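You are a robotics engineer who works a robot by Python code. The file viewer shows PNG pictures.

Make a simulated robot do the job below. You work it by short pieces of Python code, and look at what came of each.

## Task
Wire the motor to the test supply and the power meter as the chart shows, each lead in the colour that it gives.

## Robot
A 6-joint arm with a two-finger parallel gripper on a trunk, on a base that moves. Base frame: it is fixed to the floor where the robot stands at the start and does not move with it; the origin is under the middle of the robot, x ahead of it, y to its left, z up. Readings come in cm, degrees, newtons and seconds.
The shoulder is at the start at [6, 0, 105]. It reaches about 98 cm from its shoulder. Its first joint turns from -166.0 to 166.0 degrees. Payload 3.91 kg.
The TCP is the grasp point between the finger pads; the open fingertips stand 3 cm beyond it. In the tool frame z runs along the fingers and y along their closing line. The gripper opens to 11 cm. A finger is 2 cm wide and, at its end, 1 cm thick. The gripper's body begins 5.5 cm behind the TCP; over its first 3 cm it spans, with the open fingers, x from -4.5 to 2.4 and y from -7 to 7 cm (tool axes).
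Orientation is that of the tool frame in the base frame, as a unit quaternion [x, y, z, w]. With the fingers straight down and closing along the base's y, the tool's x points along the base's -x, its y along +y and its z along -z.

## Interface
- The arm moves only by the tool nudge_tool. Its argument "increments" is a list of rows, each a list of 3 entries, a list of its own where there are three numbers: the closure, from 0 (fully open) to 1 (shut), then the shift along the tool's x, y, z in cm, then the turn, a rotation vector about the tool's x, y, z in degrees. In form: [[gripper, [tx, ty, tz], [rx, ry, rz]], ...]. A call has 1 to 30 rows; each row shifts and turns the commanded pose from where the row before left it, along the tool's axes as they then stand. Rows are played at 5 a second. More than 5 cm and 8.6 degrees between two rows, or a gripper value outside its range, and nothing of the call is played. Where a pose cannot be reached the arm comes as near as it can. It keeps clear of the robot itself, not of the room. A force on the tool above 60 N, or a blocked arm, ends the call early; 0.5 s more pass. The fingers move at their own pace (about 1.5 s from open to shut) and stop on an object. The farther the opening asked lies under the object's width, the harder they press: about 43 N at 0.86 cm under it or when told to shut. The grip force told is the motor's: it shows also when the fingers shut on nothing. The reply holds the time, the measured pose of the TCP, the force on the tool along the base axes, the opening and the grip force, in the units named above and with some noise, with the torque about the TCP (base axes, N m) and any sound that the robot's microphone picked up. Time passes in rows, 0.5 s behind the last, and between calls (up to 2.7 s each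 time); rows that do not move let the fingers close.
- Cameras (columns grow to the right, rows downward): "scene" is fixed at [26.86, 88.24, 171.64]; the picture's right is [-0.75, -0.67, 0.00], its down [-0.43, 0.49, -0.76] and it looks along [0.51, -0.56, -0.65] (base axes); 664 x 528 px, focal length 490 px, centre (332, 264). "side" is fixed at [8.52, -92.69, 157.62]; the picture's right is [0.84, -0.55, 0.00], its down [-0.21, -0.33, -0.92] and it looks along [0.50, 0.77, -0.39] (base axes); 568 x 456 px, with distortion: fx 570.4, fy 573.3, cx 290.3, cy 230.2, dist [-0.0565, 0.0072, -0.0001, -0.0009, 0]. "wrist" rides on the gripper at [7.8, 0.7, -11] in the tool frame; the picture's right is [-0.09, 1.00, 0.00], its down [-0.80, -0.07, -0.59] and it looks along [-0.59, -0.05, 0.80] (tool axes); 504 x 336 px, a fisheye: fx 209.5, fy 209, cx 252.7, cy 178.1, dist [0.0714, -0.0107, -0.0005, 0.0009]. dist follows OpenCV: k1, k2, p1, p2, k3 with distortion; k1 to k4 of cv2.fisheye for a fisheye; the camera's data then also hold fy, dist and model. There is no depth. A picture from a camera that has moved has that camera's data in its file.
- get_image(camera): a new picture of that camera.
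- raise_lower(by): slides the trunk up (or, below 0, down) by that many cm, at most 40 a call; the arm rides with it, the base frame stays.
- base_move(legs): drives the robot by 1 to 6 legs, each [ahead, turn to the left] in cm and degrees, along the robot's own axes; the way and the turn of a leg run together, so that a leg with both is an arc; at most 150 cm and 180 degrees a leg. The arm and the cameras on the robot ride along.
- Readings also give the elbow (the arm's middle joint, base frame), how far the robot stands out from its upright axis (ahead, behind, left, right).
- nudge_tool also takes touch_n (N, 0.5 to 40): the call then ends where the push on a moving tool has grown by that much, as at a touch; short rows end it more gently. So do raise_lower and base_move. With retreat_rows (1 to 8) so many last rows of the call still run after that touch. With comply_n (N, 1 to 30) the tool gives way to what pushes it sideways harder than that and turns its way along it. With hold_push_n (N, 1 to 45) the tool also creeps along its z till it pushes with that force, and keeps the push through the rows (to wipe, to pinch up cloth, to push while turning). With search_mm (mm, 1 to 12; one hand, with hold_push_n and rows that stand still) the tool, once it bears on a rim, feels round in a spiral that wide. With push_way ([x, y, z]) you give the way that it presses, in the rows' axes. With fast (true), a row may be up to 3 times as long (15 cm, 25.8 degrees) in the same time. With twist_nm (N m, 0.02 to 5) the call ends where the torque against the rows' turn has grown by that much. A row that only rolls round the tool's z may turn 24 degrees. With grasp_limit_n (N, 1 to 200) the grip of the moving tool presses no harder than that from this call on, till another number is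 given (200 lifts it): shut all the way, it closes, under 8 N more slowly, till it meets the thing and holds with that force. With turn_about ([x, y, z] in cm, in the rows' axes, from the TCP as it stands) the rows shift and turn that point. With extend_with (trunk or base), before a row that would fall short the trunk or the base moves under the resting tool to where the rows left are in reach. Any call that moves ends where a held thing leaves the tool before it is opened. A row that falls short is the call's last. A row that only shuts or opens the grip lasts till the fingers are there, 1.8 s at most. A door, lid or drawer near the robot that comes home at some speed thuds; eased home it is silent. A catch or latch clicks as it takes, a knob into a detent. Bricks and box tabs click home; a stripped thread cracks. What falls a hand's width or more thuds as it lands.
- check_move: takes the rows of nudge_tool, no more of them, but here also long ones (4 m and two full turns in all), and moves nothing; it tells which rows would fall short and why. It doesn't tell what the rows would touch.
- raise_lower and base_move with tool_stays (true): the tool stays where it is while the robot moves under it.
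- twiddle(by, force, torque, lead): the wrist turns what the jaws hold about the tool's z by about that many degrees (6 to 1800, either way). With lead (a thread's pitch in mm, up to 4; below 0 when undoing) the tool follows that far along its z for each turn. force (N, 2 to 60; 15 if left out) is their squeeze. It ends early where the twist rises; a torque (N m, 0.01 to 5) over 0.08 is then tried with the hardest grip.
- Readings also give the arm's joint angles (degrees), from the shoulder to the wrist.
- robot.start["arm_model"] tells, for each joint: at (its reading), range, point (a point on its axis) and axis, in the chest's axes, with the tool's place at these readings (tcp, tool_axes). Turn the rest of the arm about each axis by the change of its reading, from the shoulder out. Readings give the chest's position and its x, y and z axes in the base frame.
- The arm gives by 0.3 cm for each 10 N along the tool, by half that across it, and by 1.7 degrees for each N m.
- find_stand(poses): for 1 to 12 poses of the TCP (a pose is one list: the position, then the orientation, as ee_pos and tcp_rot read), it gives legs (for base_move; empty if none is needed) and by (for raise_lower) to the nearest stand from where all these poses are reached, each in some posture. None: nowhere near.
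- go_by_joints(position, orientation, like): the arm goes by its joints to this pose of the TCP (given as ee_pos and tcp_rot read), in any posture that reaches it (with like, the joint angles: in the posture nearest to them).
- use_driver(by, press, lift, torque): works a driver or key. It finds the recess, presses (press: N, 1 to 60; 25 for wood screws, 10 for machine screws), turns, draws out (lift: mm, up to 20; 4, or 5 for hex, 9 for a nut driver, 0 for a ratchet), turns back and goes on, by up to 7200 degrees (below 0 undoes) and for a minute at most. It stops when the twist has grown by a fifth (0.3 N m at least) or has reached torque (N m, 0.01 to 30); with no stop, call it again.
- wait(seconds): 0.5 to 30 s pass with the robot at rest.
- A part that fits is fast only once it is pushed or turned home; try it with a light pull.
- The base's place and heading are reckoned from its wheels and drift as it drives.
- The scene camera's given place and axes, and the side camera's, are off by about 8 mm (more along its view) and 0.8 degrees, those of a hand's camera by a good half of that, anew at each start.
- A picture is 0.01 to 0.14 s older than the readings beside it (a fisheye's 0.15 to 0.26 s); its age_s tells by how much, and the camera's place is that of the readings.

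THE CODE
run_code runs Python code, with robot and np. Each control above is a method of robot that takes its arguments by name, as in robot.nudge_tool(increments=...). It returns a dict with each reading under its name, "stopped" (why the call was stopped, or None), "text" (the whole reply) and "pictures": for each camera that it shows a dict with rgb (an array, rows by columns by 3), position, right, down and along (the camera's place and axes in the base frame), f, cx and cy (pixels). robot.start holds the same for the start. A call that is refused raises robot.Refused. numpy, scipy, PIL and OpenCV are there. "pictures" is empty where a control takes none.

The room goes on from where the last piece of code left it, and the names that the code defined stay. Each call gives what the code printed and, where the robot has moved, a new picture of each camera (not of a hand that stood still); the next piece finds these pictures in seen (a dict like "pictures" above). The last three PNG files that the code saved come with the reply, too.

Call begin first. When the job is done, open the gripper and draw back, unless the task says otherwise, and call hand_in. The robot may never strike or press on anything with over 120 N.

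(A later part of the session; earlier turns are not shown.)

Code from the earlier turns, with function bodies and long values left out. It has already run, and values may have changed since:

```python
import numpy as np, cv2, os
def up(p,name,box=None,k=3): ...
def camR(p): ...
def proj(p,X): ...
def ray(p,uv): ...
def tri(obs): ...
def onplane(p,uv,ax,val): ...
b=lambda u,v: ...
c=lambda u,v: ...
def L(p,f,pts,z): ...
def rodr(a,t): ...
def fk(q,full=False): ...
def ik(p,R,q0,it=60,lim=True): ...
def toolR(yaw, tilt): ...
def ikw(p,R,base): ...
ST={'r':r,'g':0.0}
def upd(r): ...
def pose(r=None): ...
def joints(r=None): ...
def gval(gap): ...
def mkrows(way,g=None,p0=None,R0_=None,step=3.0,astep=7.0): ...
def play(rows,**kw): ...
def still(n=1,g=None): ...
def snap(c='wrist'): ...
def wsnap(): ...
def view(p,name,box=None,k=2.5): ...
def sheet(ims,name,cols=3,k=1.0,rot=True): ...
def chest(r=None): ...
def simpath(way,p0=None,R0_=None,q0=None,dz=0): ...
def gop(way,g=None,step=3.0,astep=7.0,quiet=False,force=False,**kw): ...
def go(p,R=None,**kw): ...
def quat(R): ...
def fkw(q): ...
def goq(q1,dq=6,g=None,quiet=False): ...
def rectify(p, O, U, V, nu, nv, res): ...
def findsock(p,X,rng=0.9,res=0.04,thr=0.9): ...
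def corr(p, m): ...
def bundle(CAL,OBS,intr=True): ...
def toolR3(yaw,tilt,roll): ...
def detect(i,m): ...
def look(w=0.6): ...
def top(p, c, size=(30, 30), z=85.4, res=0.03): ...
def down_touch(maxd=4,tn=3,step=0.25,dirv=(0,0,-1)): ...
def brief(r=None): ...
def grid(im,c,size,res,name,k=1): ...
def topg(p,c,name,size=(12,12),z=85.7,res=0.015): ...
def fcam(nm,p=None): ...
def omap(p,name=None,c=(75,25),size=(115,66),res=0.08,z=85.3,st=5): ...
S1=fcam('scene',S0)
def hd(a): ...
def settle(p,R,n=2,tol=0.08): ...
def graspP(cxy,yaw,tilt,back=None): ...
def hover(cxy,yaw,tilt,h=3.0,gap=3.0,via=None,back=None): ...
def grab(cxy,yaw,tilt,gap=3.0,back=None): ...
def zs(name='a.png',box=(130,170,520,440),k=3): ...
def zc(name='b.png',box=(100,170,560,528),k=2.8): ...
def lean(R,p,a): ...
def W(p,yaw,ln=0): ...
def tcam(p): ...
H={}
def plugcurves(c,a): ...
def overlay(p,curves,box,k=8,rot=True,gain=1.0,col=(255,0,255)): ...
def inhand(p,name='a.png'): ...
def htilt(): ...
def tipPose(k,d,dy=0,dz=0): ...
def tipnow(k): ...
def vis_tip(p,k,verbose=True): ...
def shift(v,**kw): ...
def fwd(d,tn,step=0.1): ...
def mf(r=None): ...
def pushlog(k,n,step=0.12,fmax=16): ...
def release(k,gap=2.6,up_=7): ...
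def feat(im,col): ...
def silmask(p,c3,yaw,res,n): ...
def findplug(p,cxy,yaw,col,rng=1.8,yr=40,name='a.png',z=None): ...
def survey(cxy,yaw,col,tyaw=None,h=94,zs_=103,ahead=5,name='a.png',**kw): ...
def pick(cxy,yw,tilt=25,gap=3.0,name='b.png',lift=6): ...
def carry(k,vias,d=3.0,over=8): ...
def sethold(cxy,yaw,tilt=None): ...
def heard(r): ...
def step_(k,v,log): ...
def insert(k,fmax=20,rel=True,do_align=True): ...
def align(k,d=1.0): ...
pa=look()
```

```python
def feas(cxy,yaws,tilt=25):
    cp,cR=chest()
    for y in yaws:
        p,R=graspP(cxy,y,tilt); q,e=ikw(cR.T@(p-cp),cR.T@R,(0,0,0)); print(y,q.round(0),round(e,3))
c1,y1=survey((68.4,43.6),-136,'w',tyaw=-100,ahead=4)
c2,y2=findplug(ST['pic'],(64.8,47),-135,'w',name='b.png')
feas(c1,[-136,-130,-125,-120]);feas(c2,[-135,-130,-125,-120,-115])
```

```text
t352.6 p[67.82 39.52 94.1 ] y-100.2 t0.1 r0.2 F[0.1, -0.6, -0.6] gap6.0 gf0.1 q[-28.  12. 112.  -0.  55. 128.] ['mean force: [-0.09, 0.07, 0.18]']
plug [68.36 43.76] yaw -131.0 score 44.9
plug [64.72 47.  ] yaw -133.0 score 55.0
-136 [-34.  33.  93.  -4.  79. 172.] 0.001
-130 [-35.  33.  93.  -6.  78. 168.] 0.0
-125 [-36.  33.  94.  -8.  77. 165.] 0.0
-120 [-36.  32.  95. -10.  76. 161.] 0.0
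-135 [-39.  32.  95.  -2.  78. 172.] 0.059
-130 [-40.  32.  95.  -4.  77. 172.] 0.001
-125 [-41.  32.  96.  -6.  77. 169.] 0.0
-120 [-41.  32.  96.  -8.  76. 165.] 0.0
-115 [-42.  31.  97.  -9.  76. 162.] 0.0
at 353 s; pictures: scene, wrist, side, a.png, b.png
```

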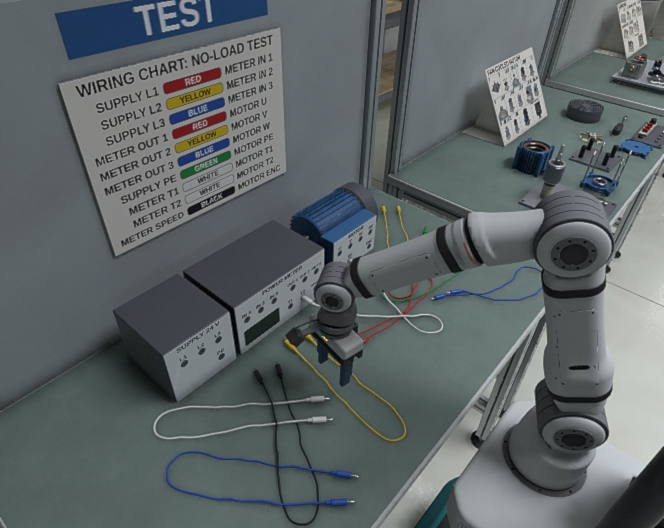

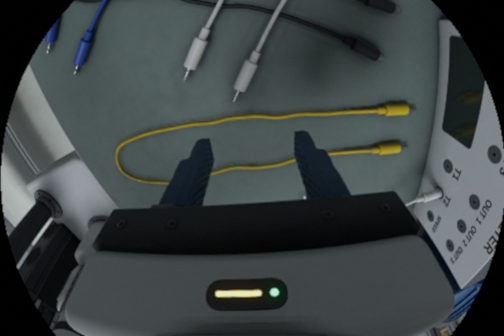

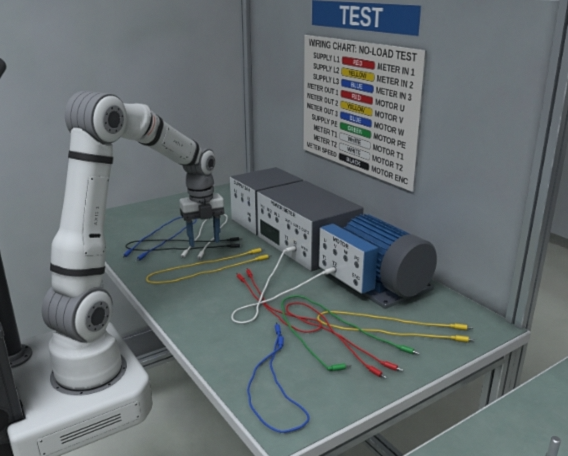

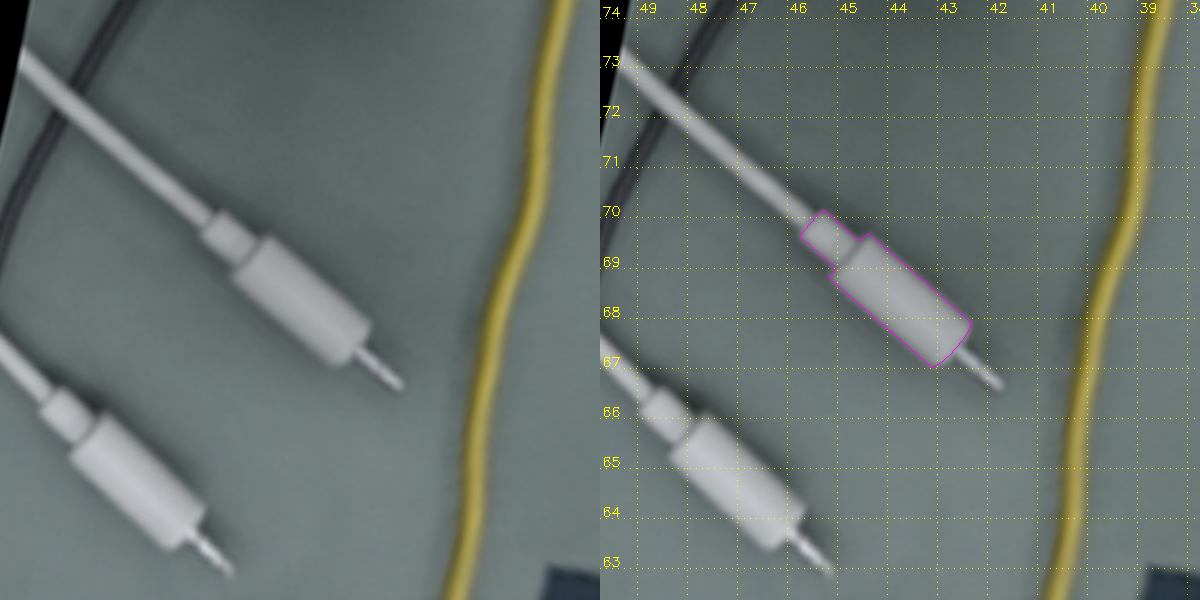

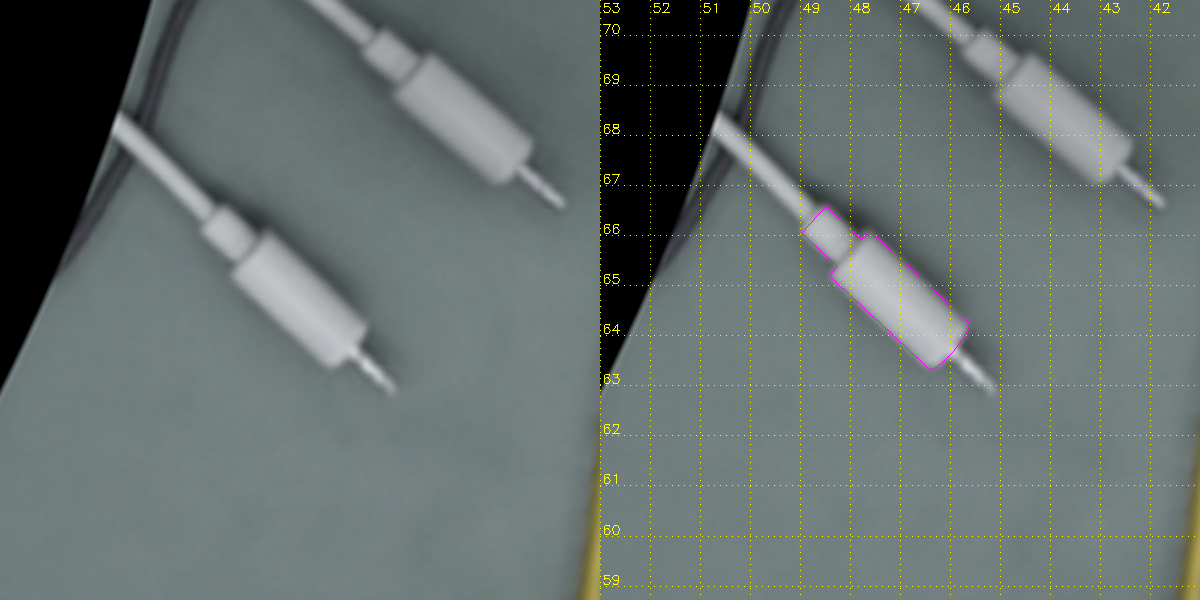

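```python
pick(c1,-129,lift=4)
gop([([64,34,95],toolR(-110,25)),([66,24,98],toolR(-60,20))],step=1.2,astep=4)
zc('a.png')
```

```text
t358.8 p[69.23 44.55 88.08] y-128.6 t24.8 r0.1 F[0.2, -0.1, 1.1] gap3.01 gf0.1 q[-35.  33.  94.  -7.  78. 167.] ["stopped in row 7: the force on the tool changed by as much as was asked; the commanded pose now lies on the row's line, as far along as the tool got"]
above table -0.04
t359.9 p[69.24 44.57 88.08] y-128.6 t24.8 r0.1 F[0.7, 1.0, 0.5] gap1.0 gf43.4 q[-35.  33.  94.  -7.  78. 167.] ['mean force: [-0.58, 0.25, 0.87]']
held centre [-0.02  0.    2.79] along 1.18 tilt 24.8
t362.1 p[69.23 44.75 92.03] y-128.6 t24.8 r0.1 F[0.3, 0.5, 0.2] gap1.0 gf43.0 q[-35.  30.  91.  -7.  83. 167.] ['mean force: [0.1, 0.11, -0.51]']
t367.4 p[65.9  23.86 98.17] y-60.4 t20.1 r-0.0 F[-0.9, -0.5, 0.2] gap1.0 gf43.0 q[-18.  -1. 124. -24.  56.  92.]
at 367 s; pictures: scene, wrist, side, b.png, a.png
```

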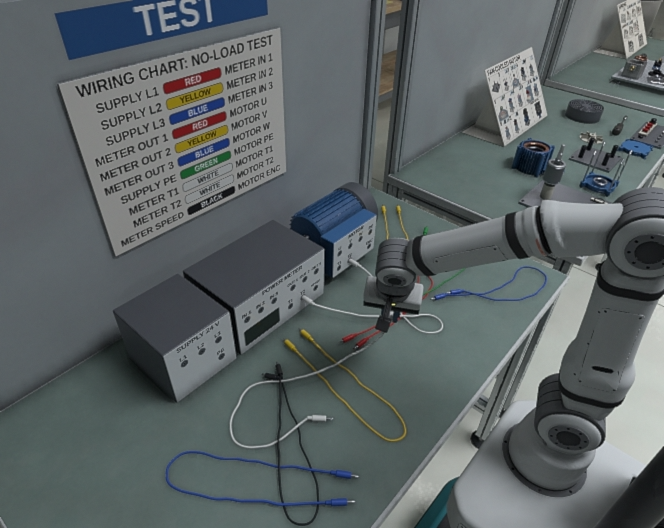

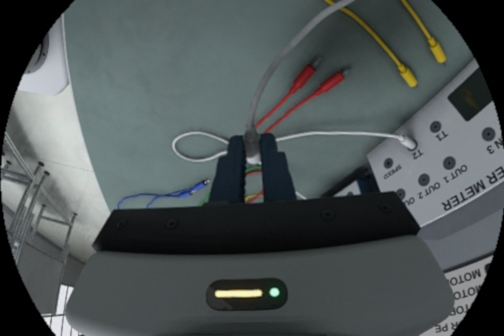

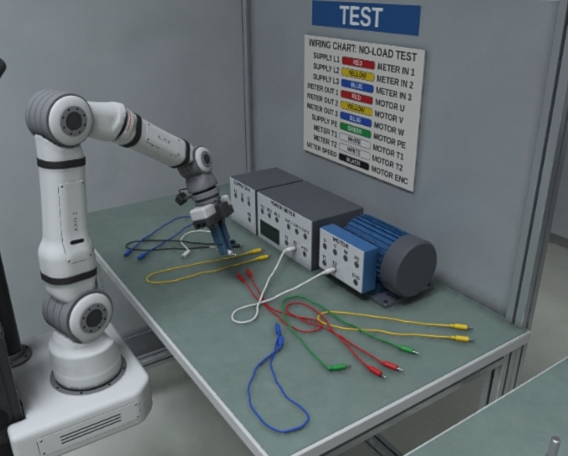

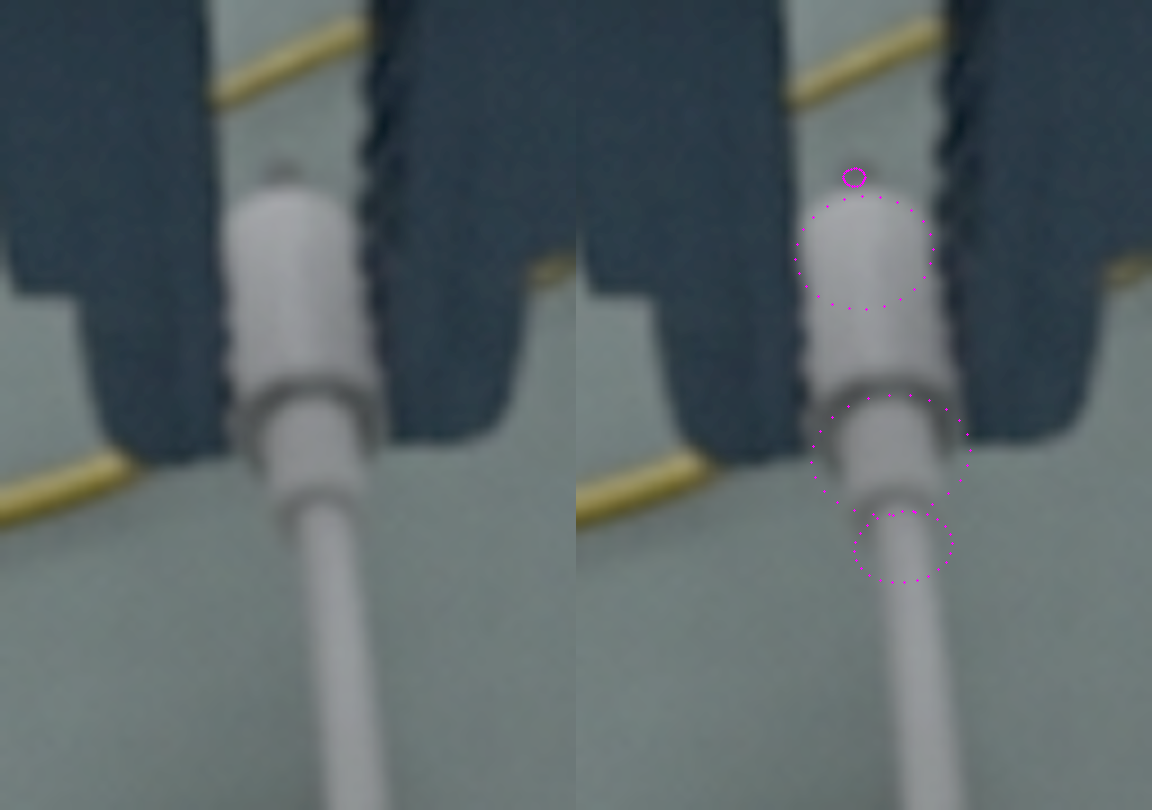

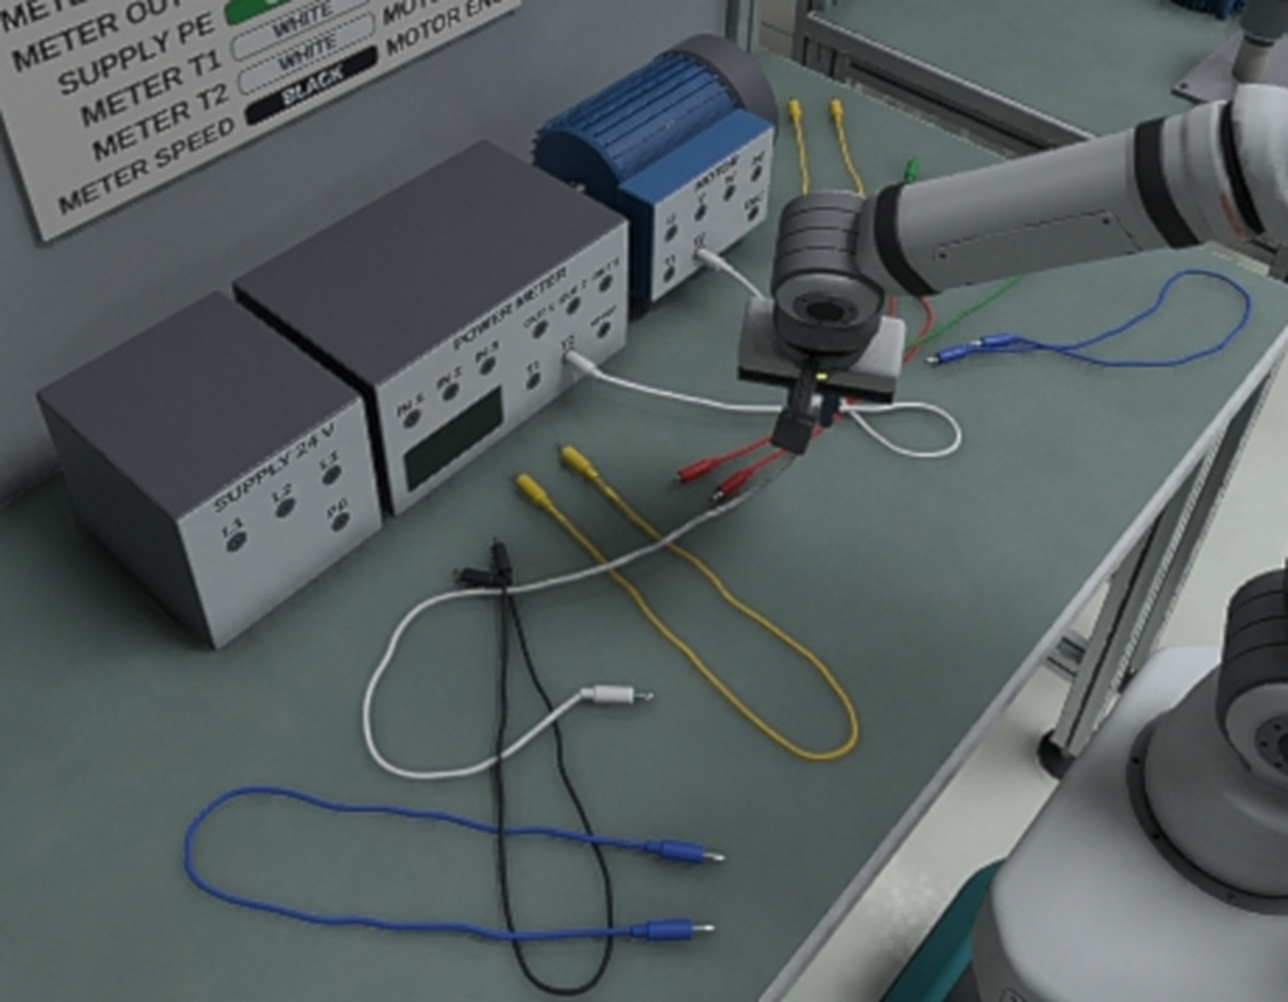

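```python
def adj(da=0,dz=0):
    a=H['a'];u=np.cross(a,[0,1.,0]); u*=-np.sign(u[2]); H['c']=H['c']+a*da+u*dz
adj(0.15)
carry('MT1',[([74,14,102],toolR(-15,22))])
insert('MT1')
pa=look(); view(pa,'b.png',(100,0,400,200),3); zc('a.png')
```

```text
t373.0 p[82.46 13.19 92.85] y0.7 t25.1 r-0.1 F[-0.7, 0.6, -0.5] gap1.0 gf42.9 q[  7.  16. 113.   6.  27. -12.] ['mean force: [-0.46, -0.03, -0.12]']
seen [('OUT1', [-0.15, 0.04]), ('T1', [-0.16, 0.06]), ('SPEED', [-0.12, 0.06]), ('ENC', [-0.02, 0.04])] tip off [-0.8   0.08 -0.21]
seen [('OUT1', [-0.08, 0.01]), ('T1', [-0.09, 0.02]), ('SPEED', [-0.05, 0.01]), ('ENC', [-0.03, -0.02])] tip off [-0.83  0.07 -0.05]
first [0.3  0.05 0.03] [-2.7  2.5  1.1] [] stopped=False | 0.62:-3,1,0 | 0.62:-3,0,0 | 0.73:-6,1,-0 | 0.78:-8,0,0 | 0.82:-11,-1,1 | 0.94:-13,0,1 | 1.19:-11,-1,1 | 1.26:-11,-1,1heard: snap | 1.26:-14,0,1
pull 1.26:-11,1,1 | 1.27:-6,2,0 | 1.27:-4,0,-1 | 1.27:-1,-1,-2 | 1.26:0,2,-1 | 1.27:3,0,0 | 1.26:-0,0,1
SEATED MT1 1.26
t397.9 p[ 83.76  13.31 102.89] y0.5 t24.4 r-0.2 F[0.6, 0.5, 0.6] gap2.65 gf0.1 q[  7.  12. 101.   4.  43.  -9.]
at 399 s; pictures: scene, wrist, side, b.png, a.png
```

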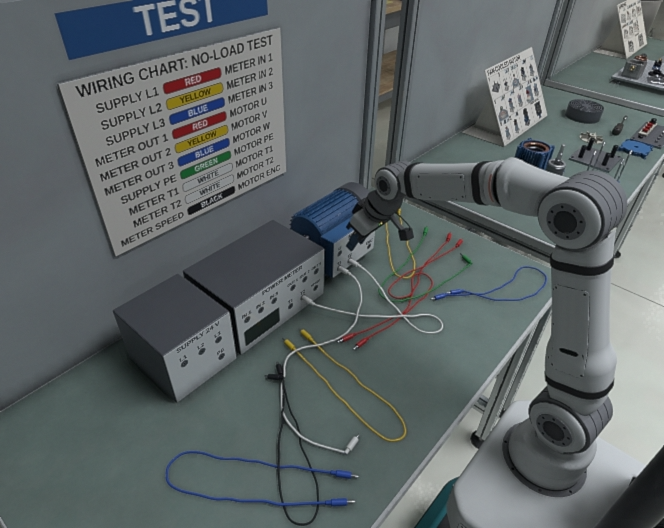

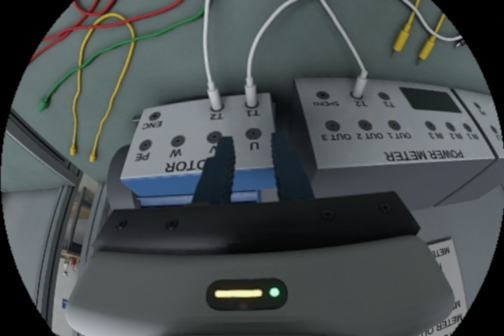

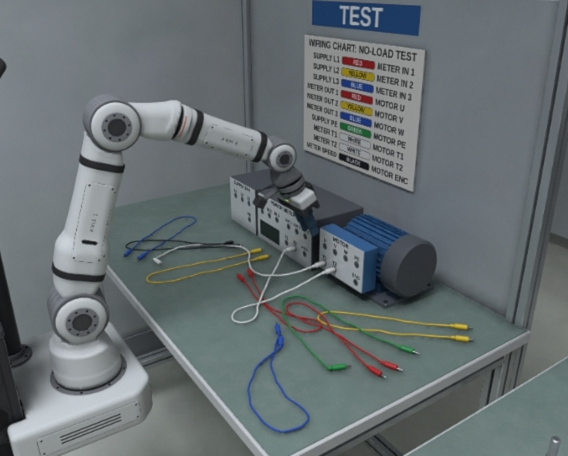

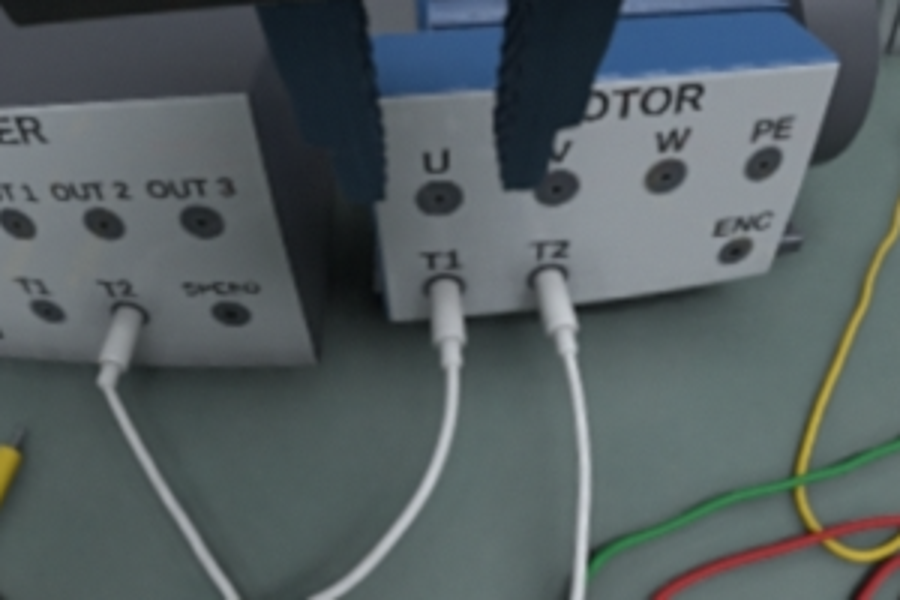

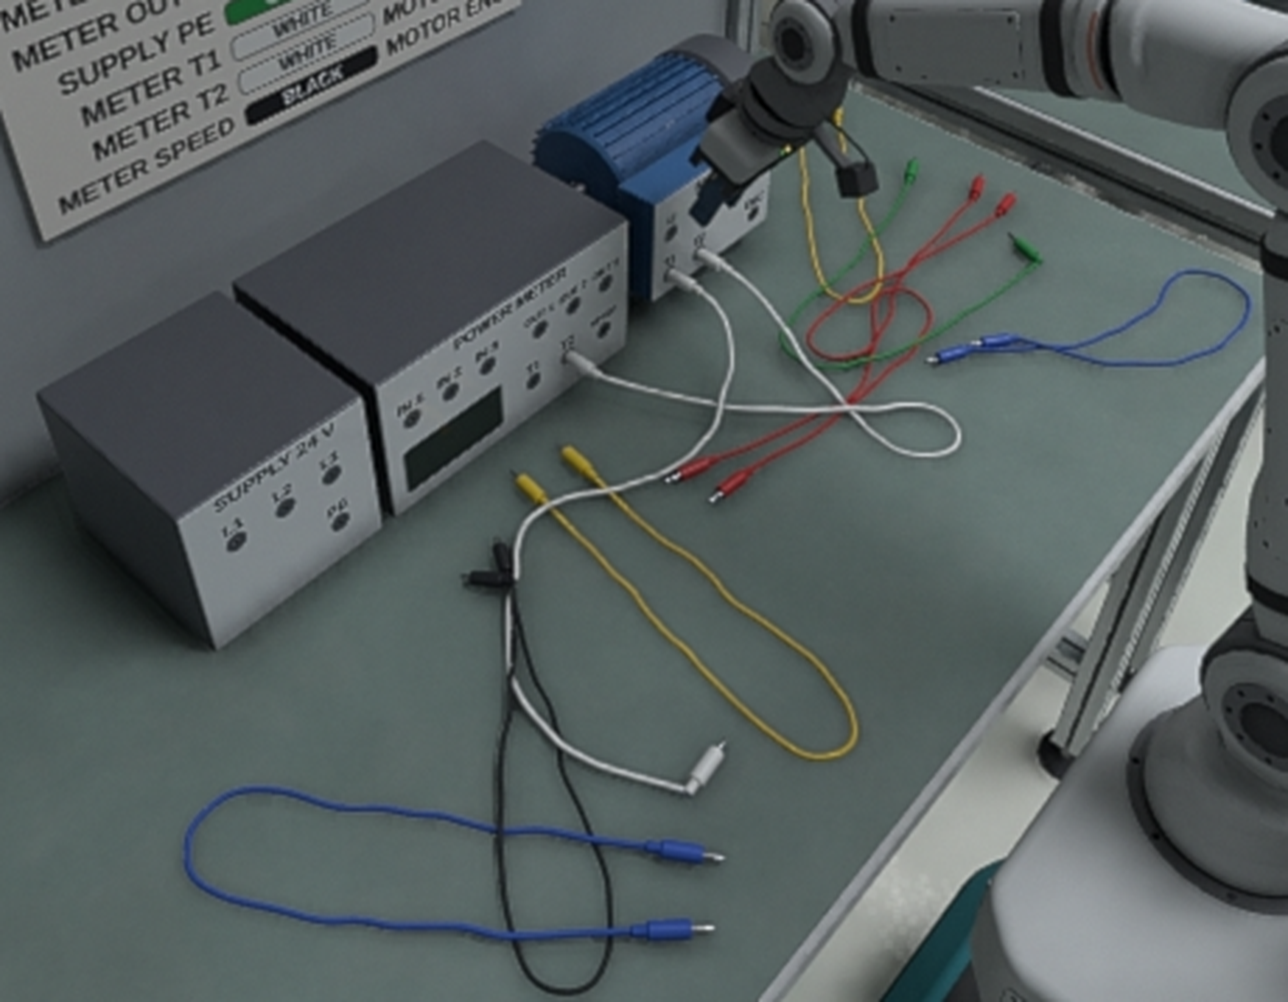

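```python
def sp(u,v,z=85.6): return onplane(S1,[(100+(u+.5)/2.8-.5,170+(v+.5)/2.8-.5)],2,z)[0][:2]
def sguess(rear,front):
    a,b_=sp(*rear),sp(*front);d=b_-a;return (a+b_)/2,float(np.degrees(np.arctan2(d[1],d[0])))
c0,y0=sguess((699,780),(716,752));print(c0,y0)
c1,y1=survey(c0,y0,'w'); feas(c1,[y1])
```

```text
[56.48 46.61] -78.51116135009494
t403.2 p[57.61 41.69 94.16] y-78.6 t-0.4 r-0.0 F[-0.2, -0.4, -0.1] gap6.03 gf0.0 q[-38.   2. 124.   0.  53. 117.] ['mean force: [0.28, -0.27, 0.03]']
plug [56.52 46.37] yaw -83.5 score 46.0
-83.51116135009494 [-54.  21. 114. -18.  65. 149.] 0.0
at 403 s; pictures: scene, wrist, side, a.png
```

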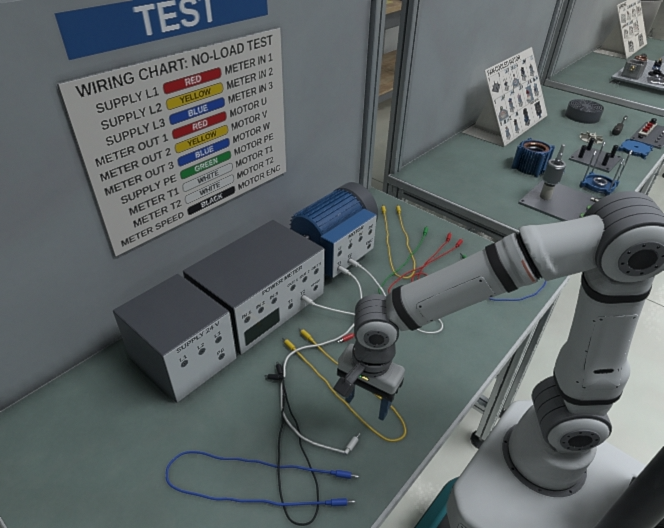

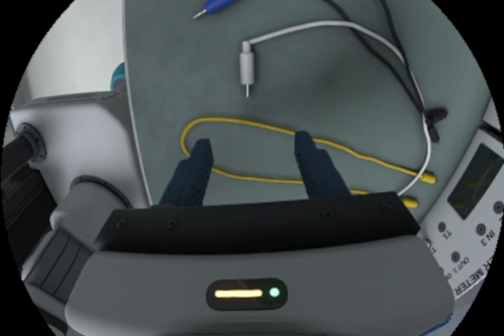

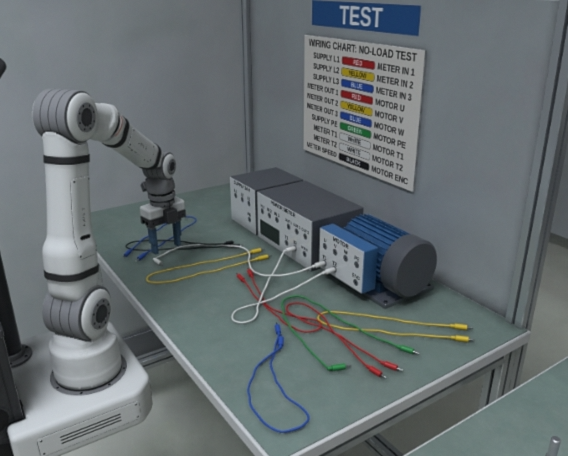

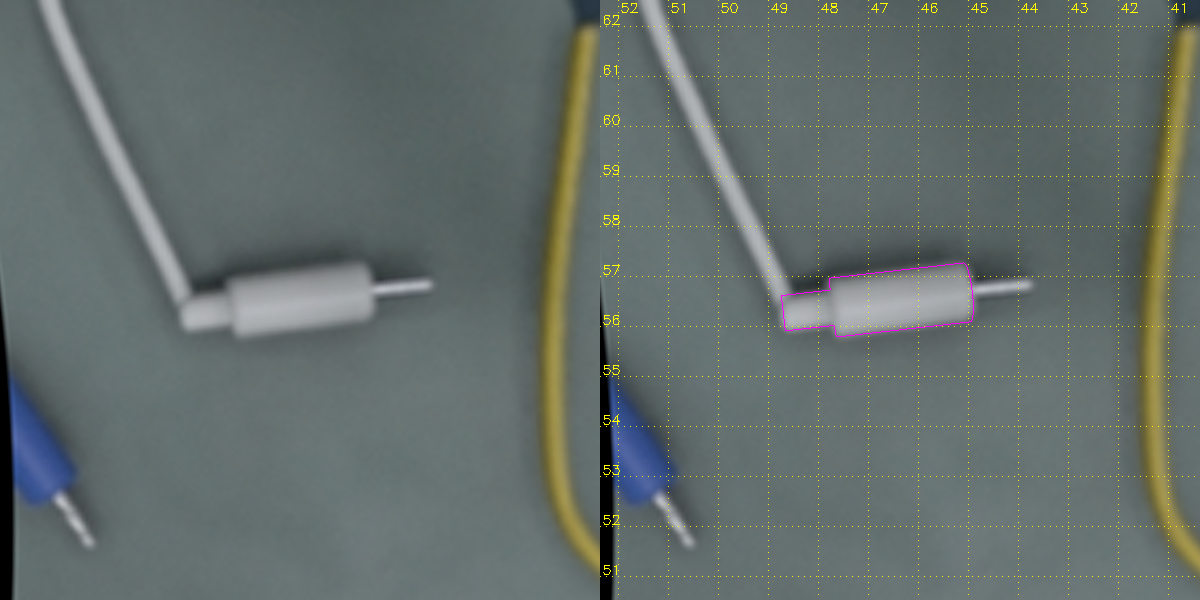

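```python
pick(c1,y1,lift=4)
gop([([60,30,97],toolR(-75,15)),([62,12,100],toolR(-50,10))],step=1.2,astep=4)
zc('a.png')
```

```text
t409.1 p[56.4  47.77 88.14] y-83.4 t25.2 r0.0 F[0.0, -0.5, 0.7] gap3.05 gf0.1 q[-54.  21. 114. -18.  65. 148.] ["stopped in row 8: the force on the tool changed by as much as was asked; the commanded pose now lies on the row's line, as far along as the tool got"]
above table 0.02
t410.2 p[56.41 47.78 88.15] y-83.4 t25.2 r0.0 F[1.7, -0.4, 0.6] gap1.04 gf43.1 q[-54.  21. 114. -18.  65. 148.] ['mean force: [0.44, 0.01, 0.68]']
held centre [-0.21  0.    2.88] along 1.42 tilt 25.2
t412.1 p[56.28 47.77 91.88] y-83.4 t25.2 r-0.1 F[-0.5, 1.2, -0.4] gap1.04 gf43.4 q[-54.  18. 112. -18.  71. 147.] ['mean force: [0.0, -0.13, 0.25]']
t419.6 p[ 61.69  11.83 100.16] y-50.0 t10.0 r0.3 F[-0.1, 0.0, 0.7] gap1.04 gf43.1 q[  8. -10. 128.  -8.  55.  47.]
at 420 s; pictures: scene, wrist, side, b.png, a.png
```

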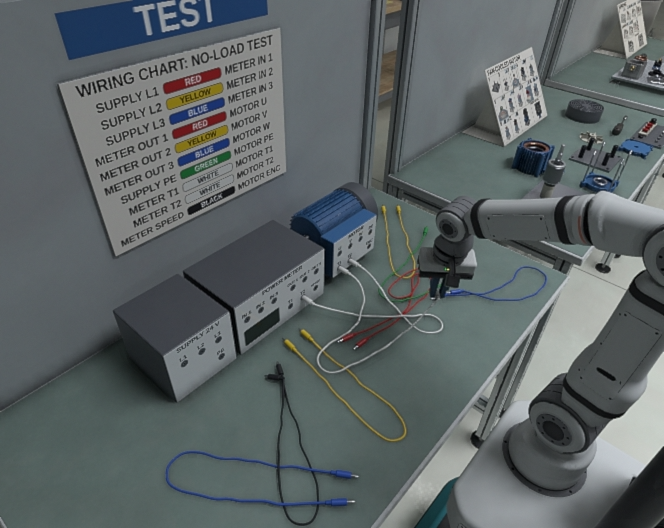

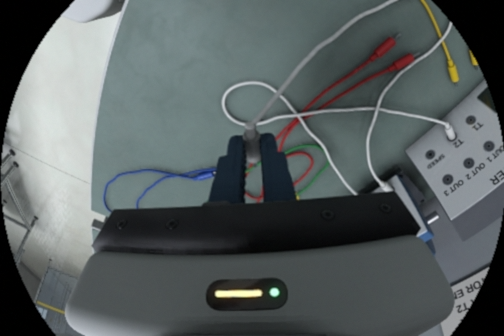

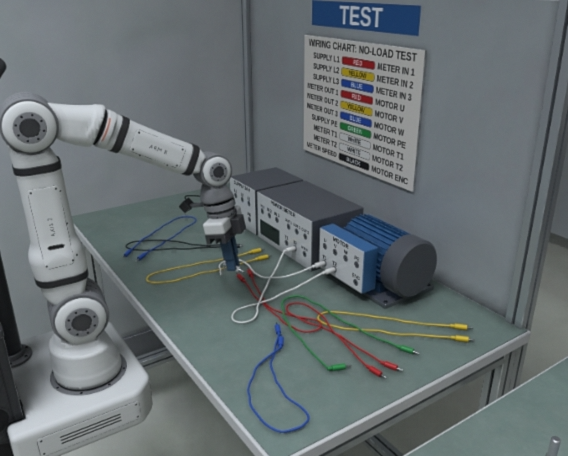

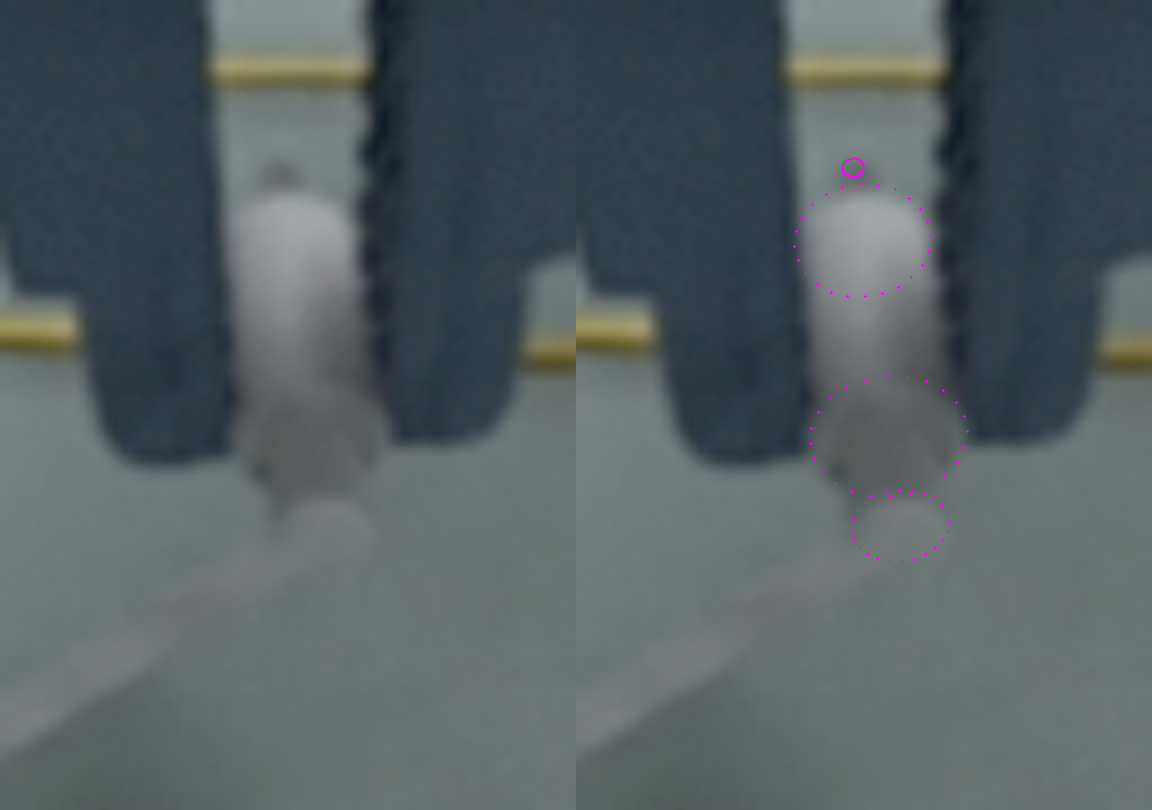

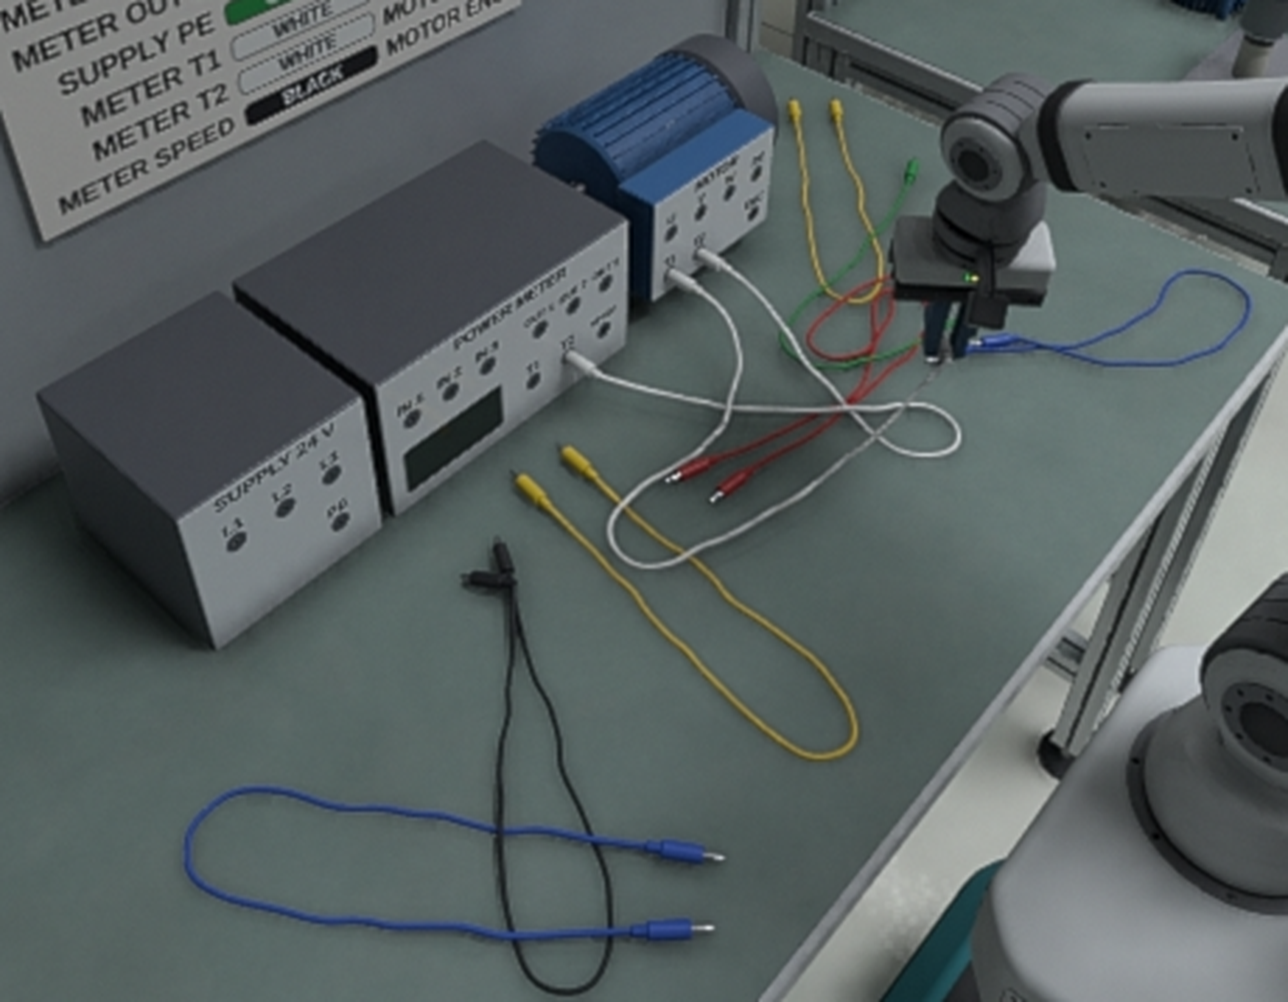

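```python
adj(-0.08)
carry('T1',[([60,4,116],toolR(-30,10)),([64,18,110],toolR(-10,15))])
insert('T1')
pa=look(); view(pa,'b.png',(100,0,400,200),3); zc('a.png')
```

```text
t430.1 p[82.54 30.79 91.58] y0.6 t25.4 r-0.0 F[-0.7, 0.6, 0.3] gap1.04 gf43.4 q[-14.  18. 111. -14.  26.  26.] ['mean force: [-0.06, 0.23, 0.02]']
seen [('SPEED', [-0.02, 0.1])] tip off [-0.77 -0.04  0.16]
seen [('SPEED', [0.16, -0.06])] tip off [-0.65  0.01  0.  ]
first [ 0.31 -0.07 -0.04] [-3.4 -0.3 -3.4] [] stopped=False | 0.52:-3,-2,-1 | 0.69:-3,-2,-2 | 0.84:-6,-1,-2 | 0.84:-7,1,-0 | 0.88:-10,0,0 | 1.11:-8,-1,0 | 1.34:-9,-2,0heard: snap | 1.34:-13,-2,0
pull 1.33:-7,-0,-0 | 1.33:-2,-2,0 | 1.32:-0,-1,0 | 1.33:3,-1,0 | 1.32:-0,-0,-1
SEATED T1 1.34
t451.1 p[ 83.61  30.74 101.76] y0.6 t25.3 r-0.0 F[0.2, -0.6, 0.1] gap2.62 gf0.0 q[-14.  13. 101.  -9.  41.  20.]
at 452 s; pictures: scene, wrist, side, b.png, a.png
```

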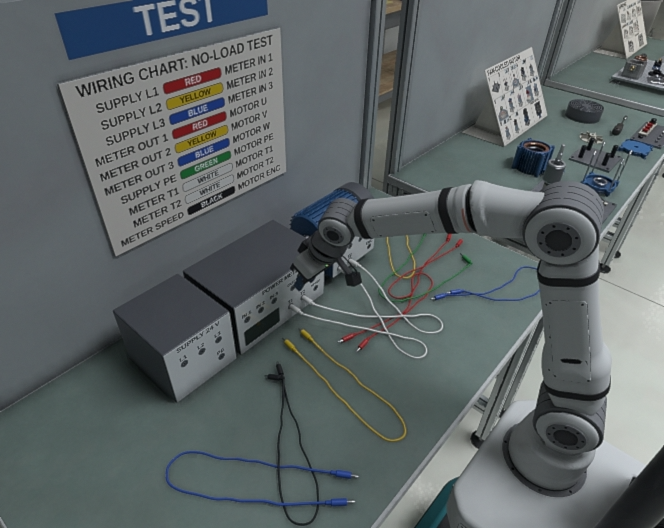

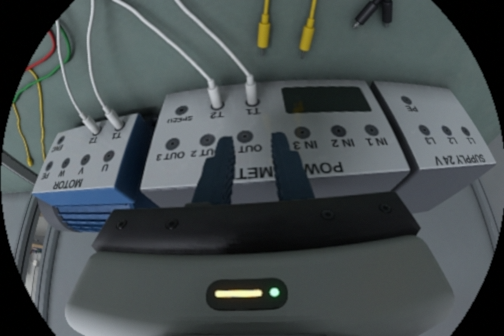

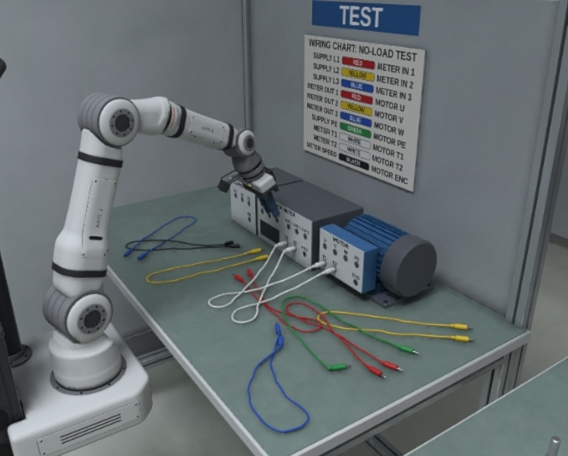

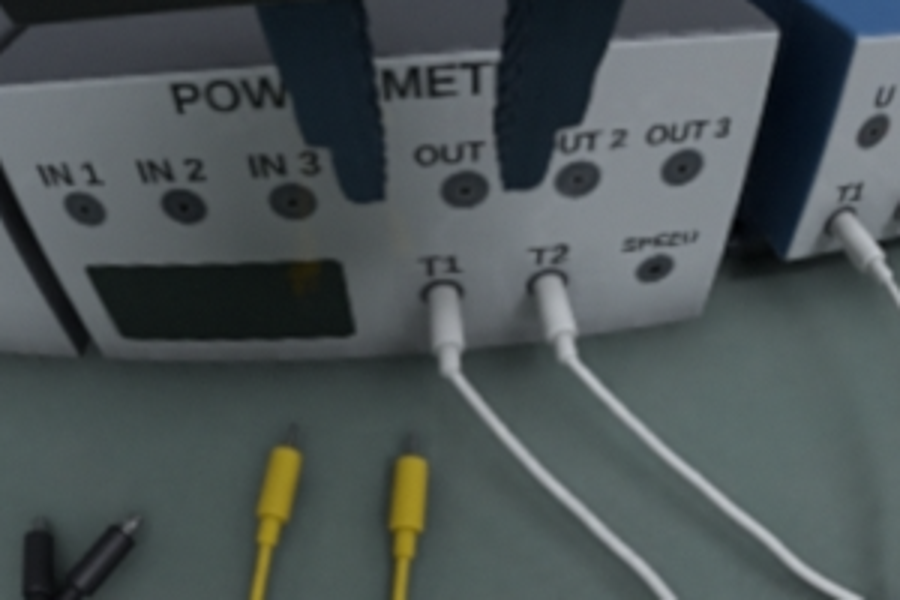

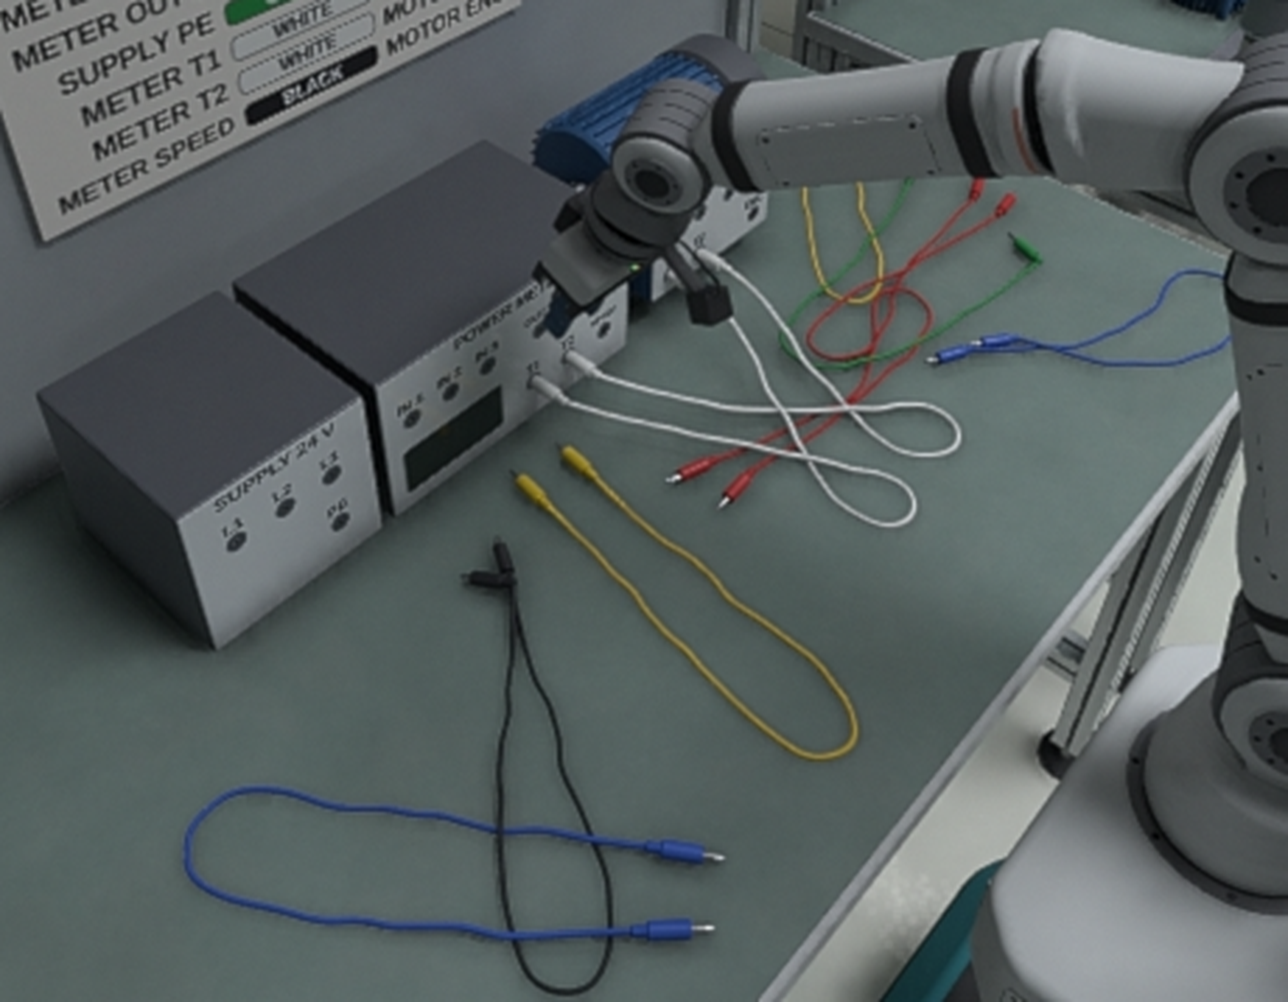

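```python
ca,ya=sguess((497,579),(471,579));cb,yb=sguess((505,567),(500,545));print(ca,ya,cb,yb)
ca,ya=survey(ca,ya,'k',tyaw=0,ahead=3,h=94,zs_=106,rng=1.0)
cb,yb=findplug(ST['pic'],cb,yb,'k',rng=1.0,name='b.png')
```

```text
[79.21 46.18] 42.60235826751415 [79.79 43.69] -33.32157574189706
t455.5 p[82.29 46.47 93.89] y-0.1 t-0.2 r0.2 F[-0.3, -0.3, 0.4] gap6.03 gf0.1 q[-27.  34.  79.   0.  67.  27.] ['mean force: [0.01, -0.16, 0.03]']
plug [79.09 46.18] yaw 25.6 score 17.9
plug [79.79 43.93] yaw -29.3 score 22.6
at 455 s; pictures: scene, wrist, side, a.png, b.png
```

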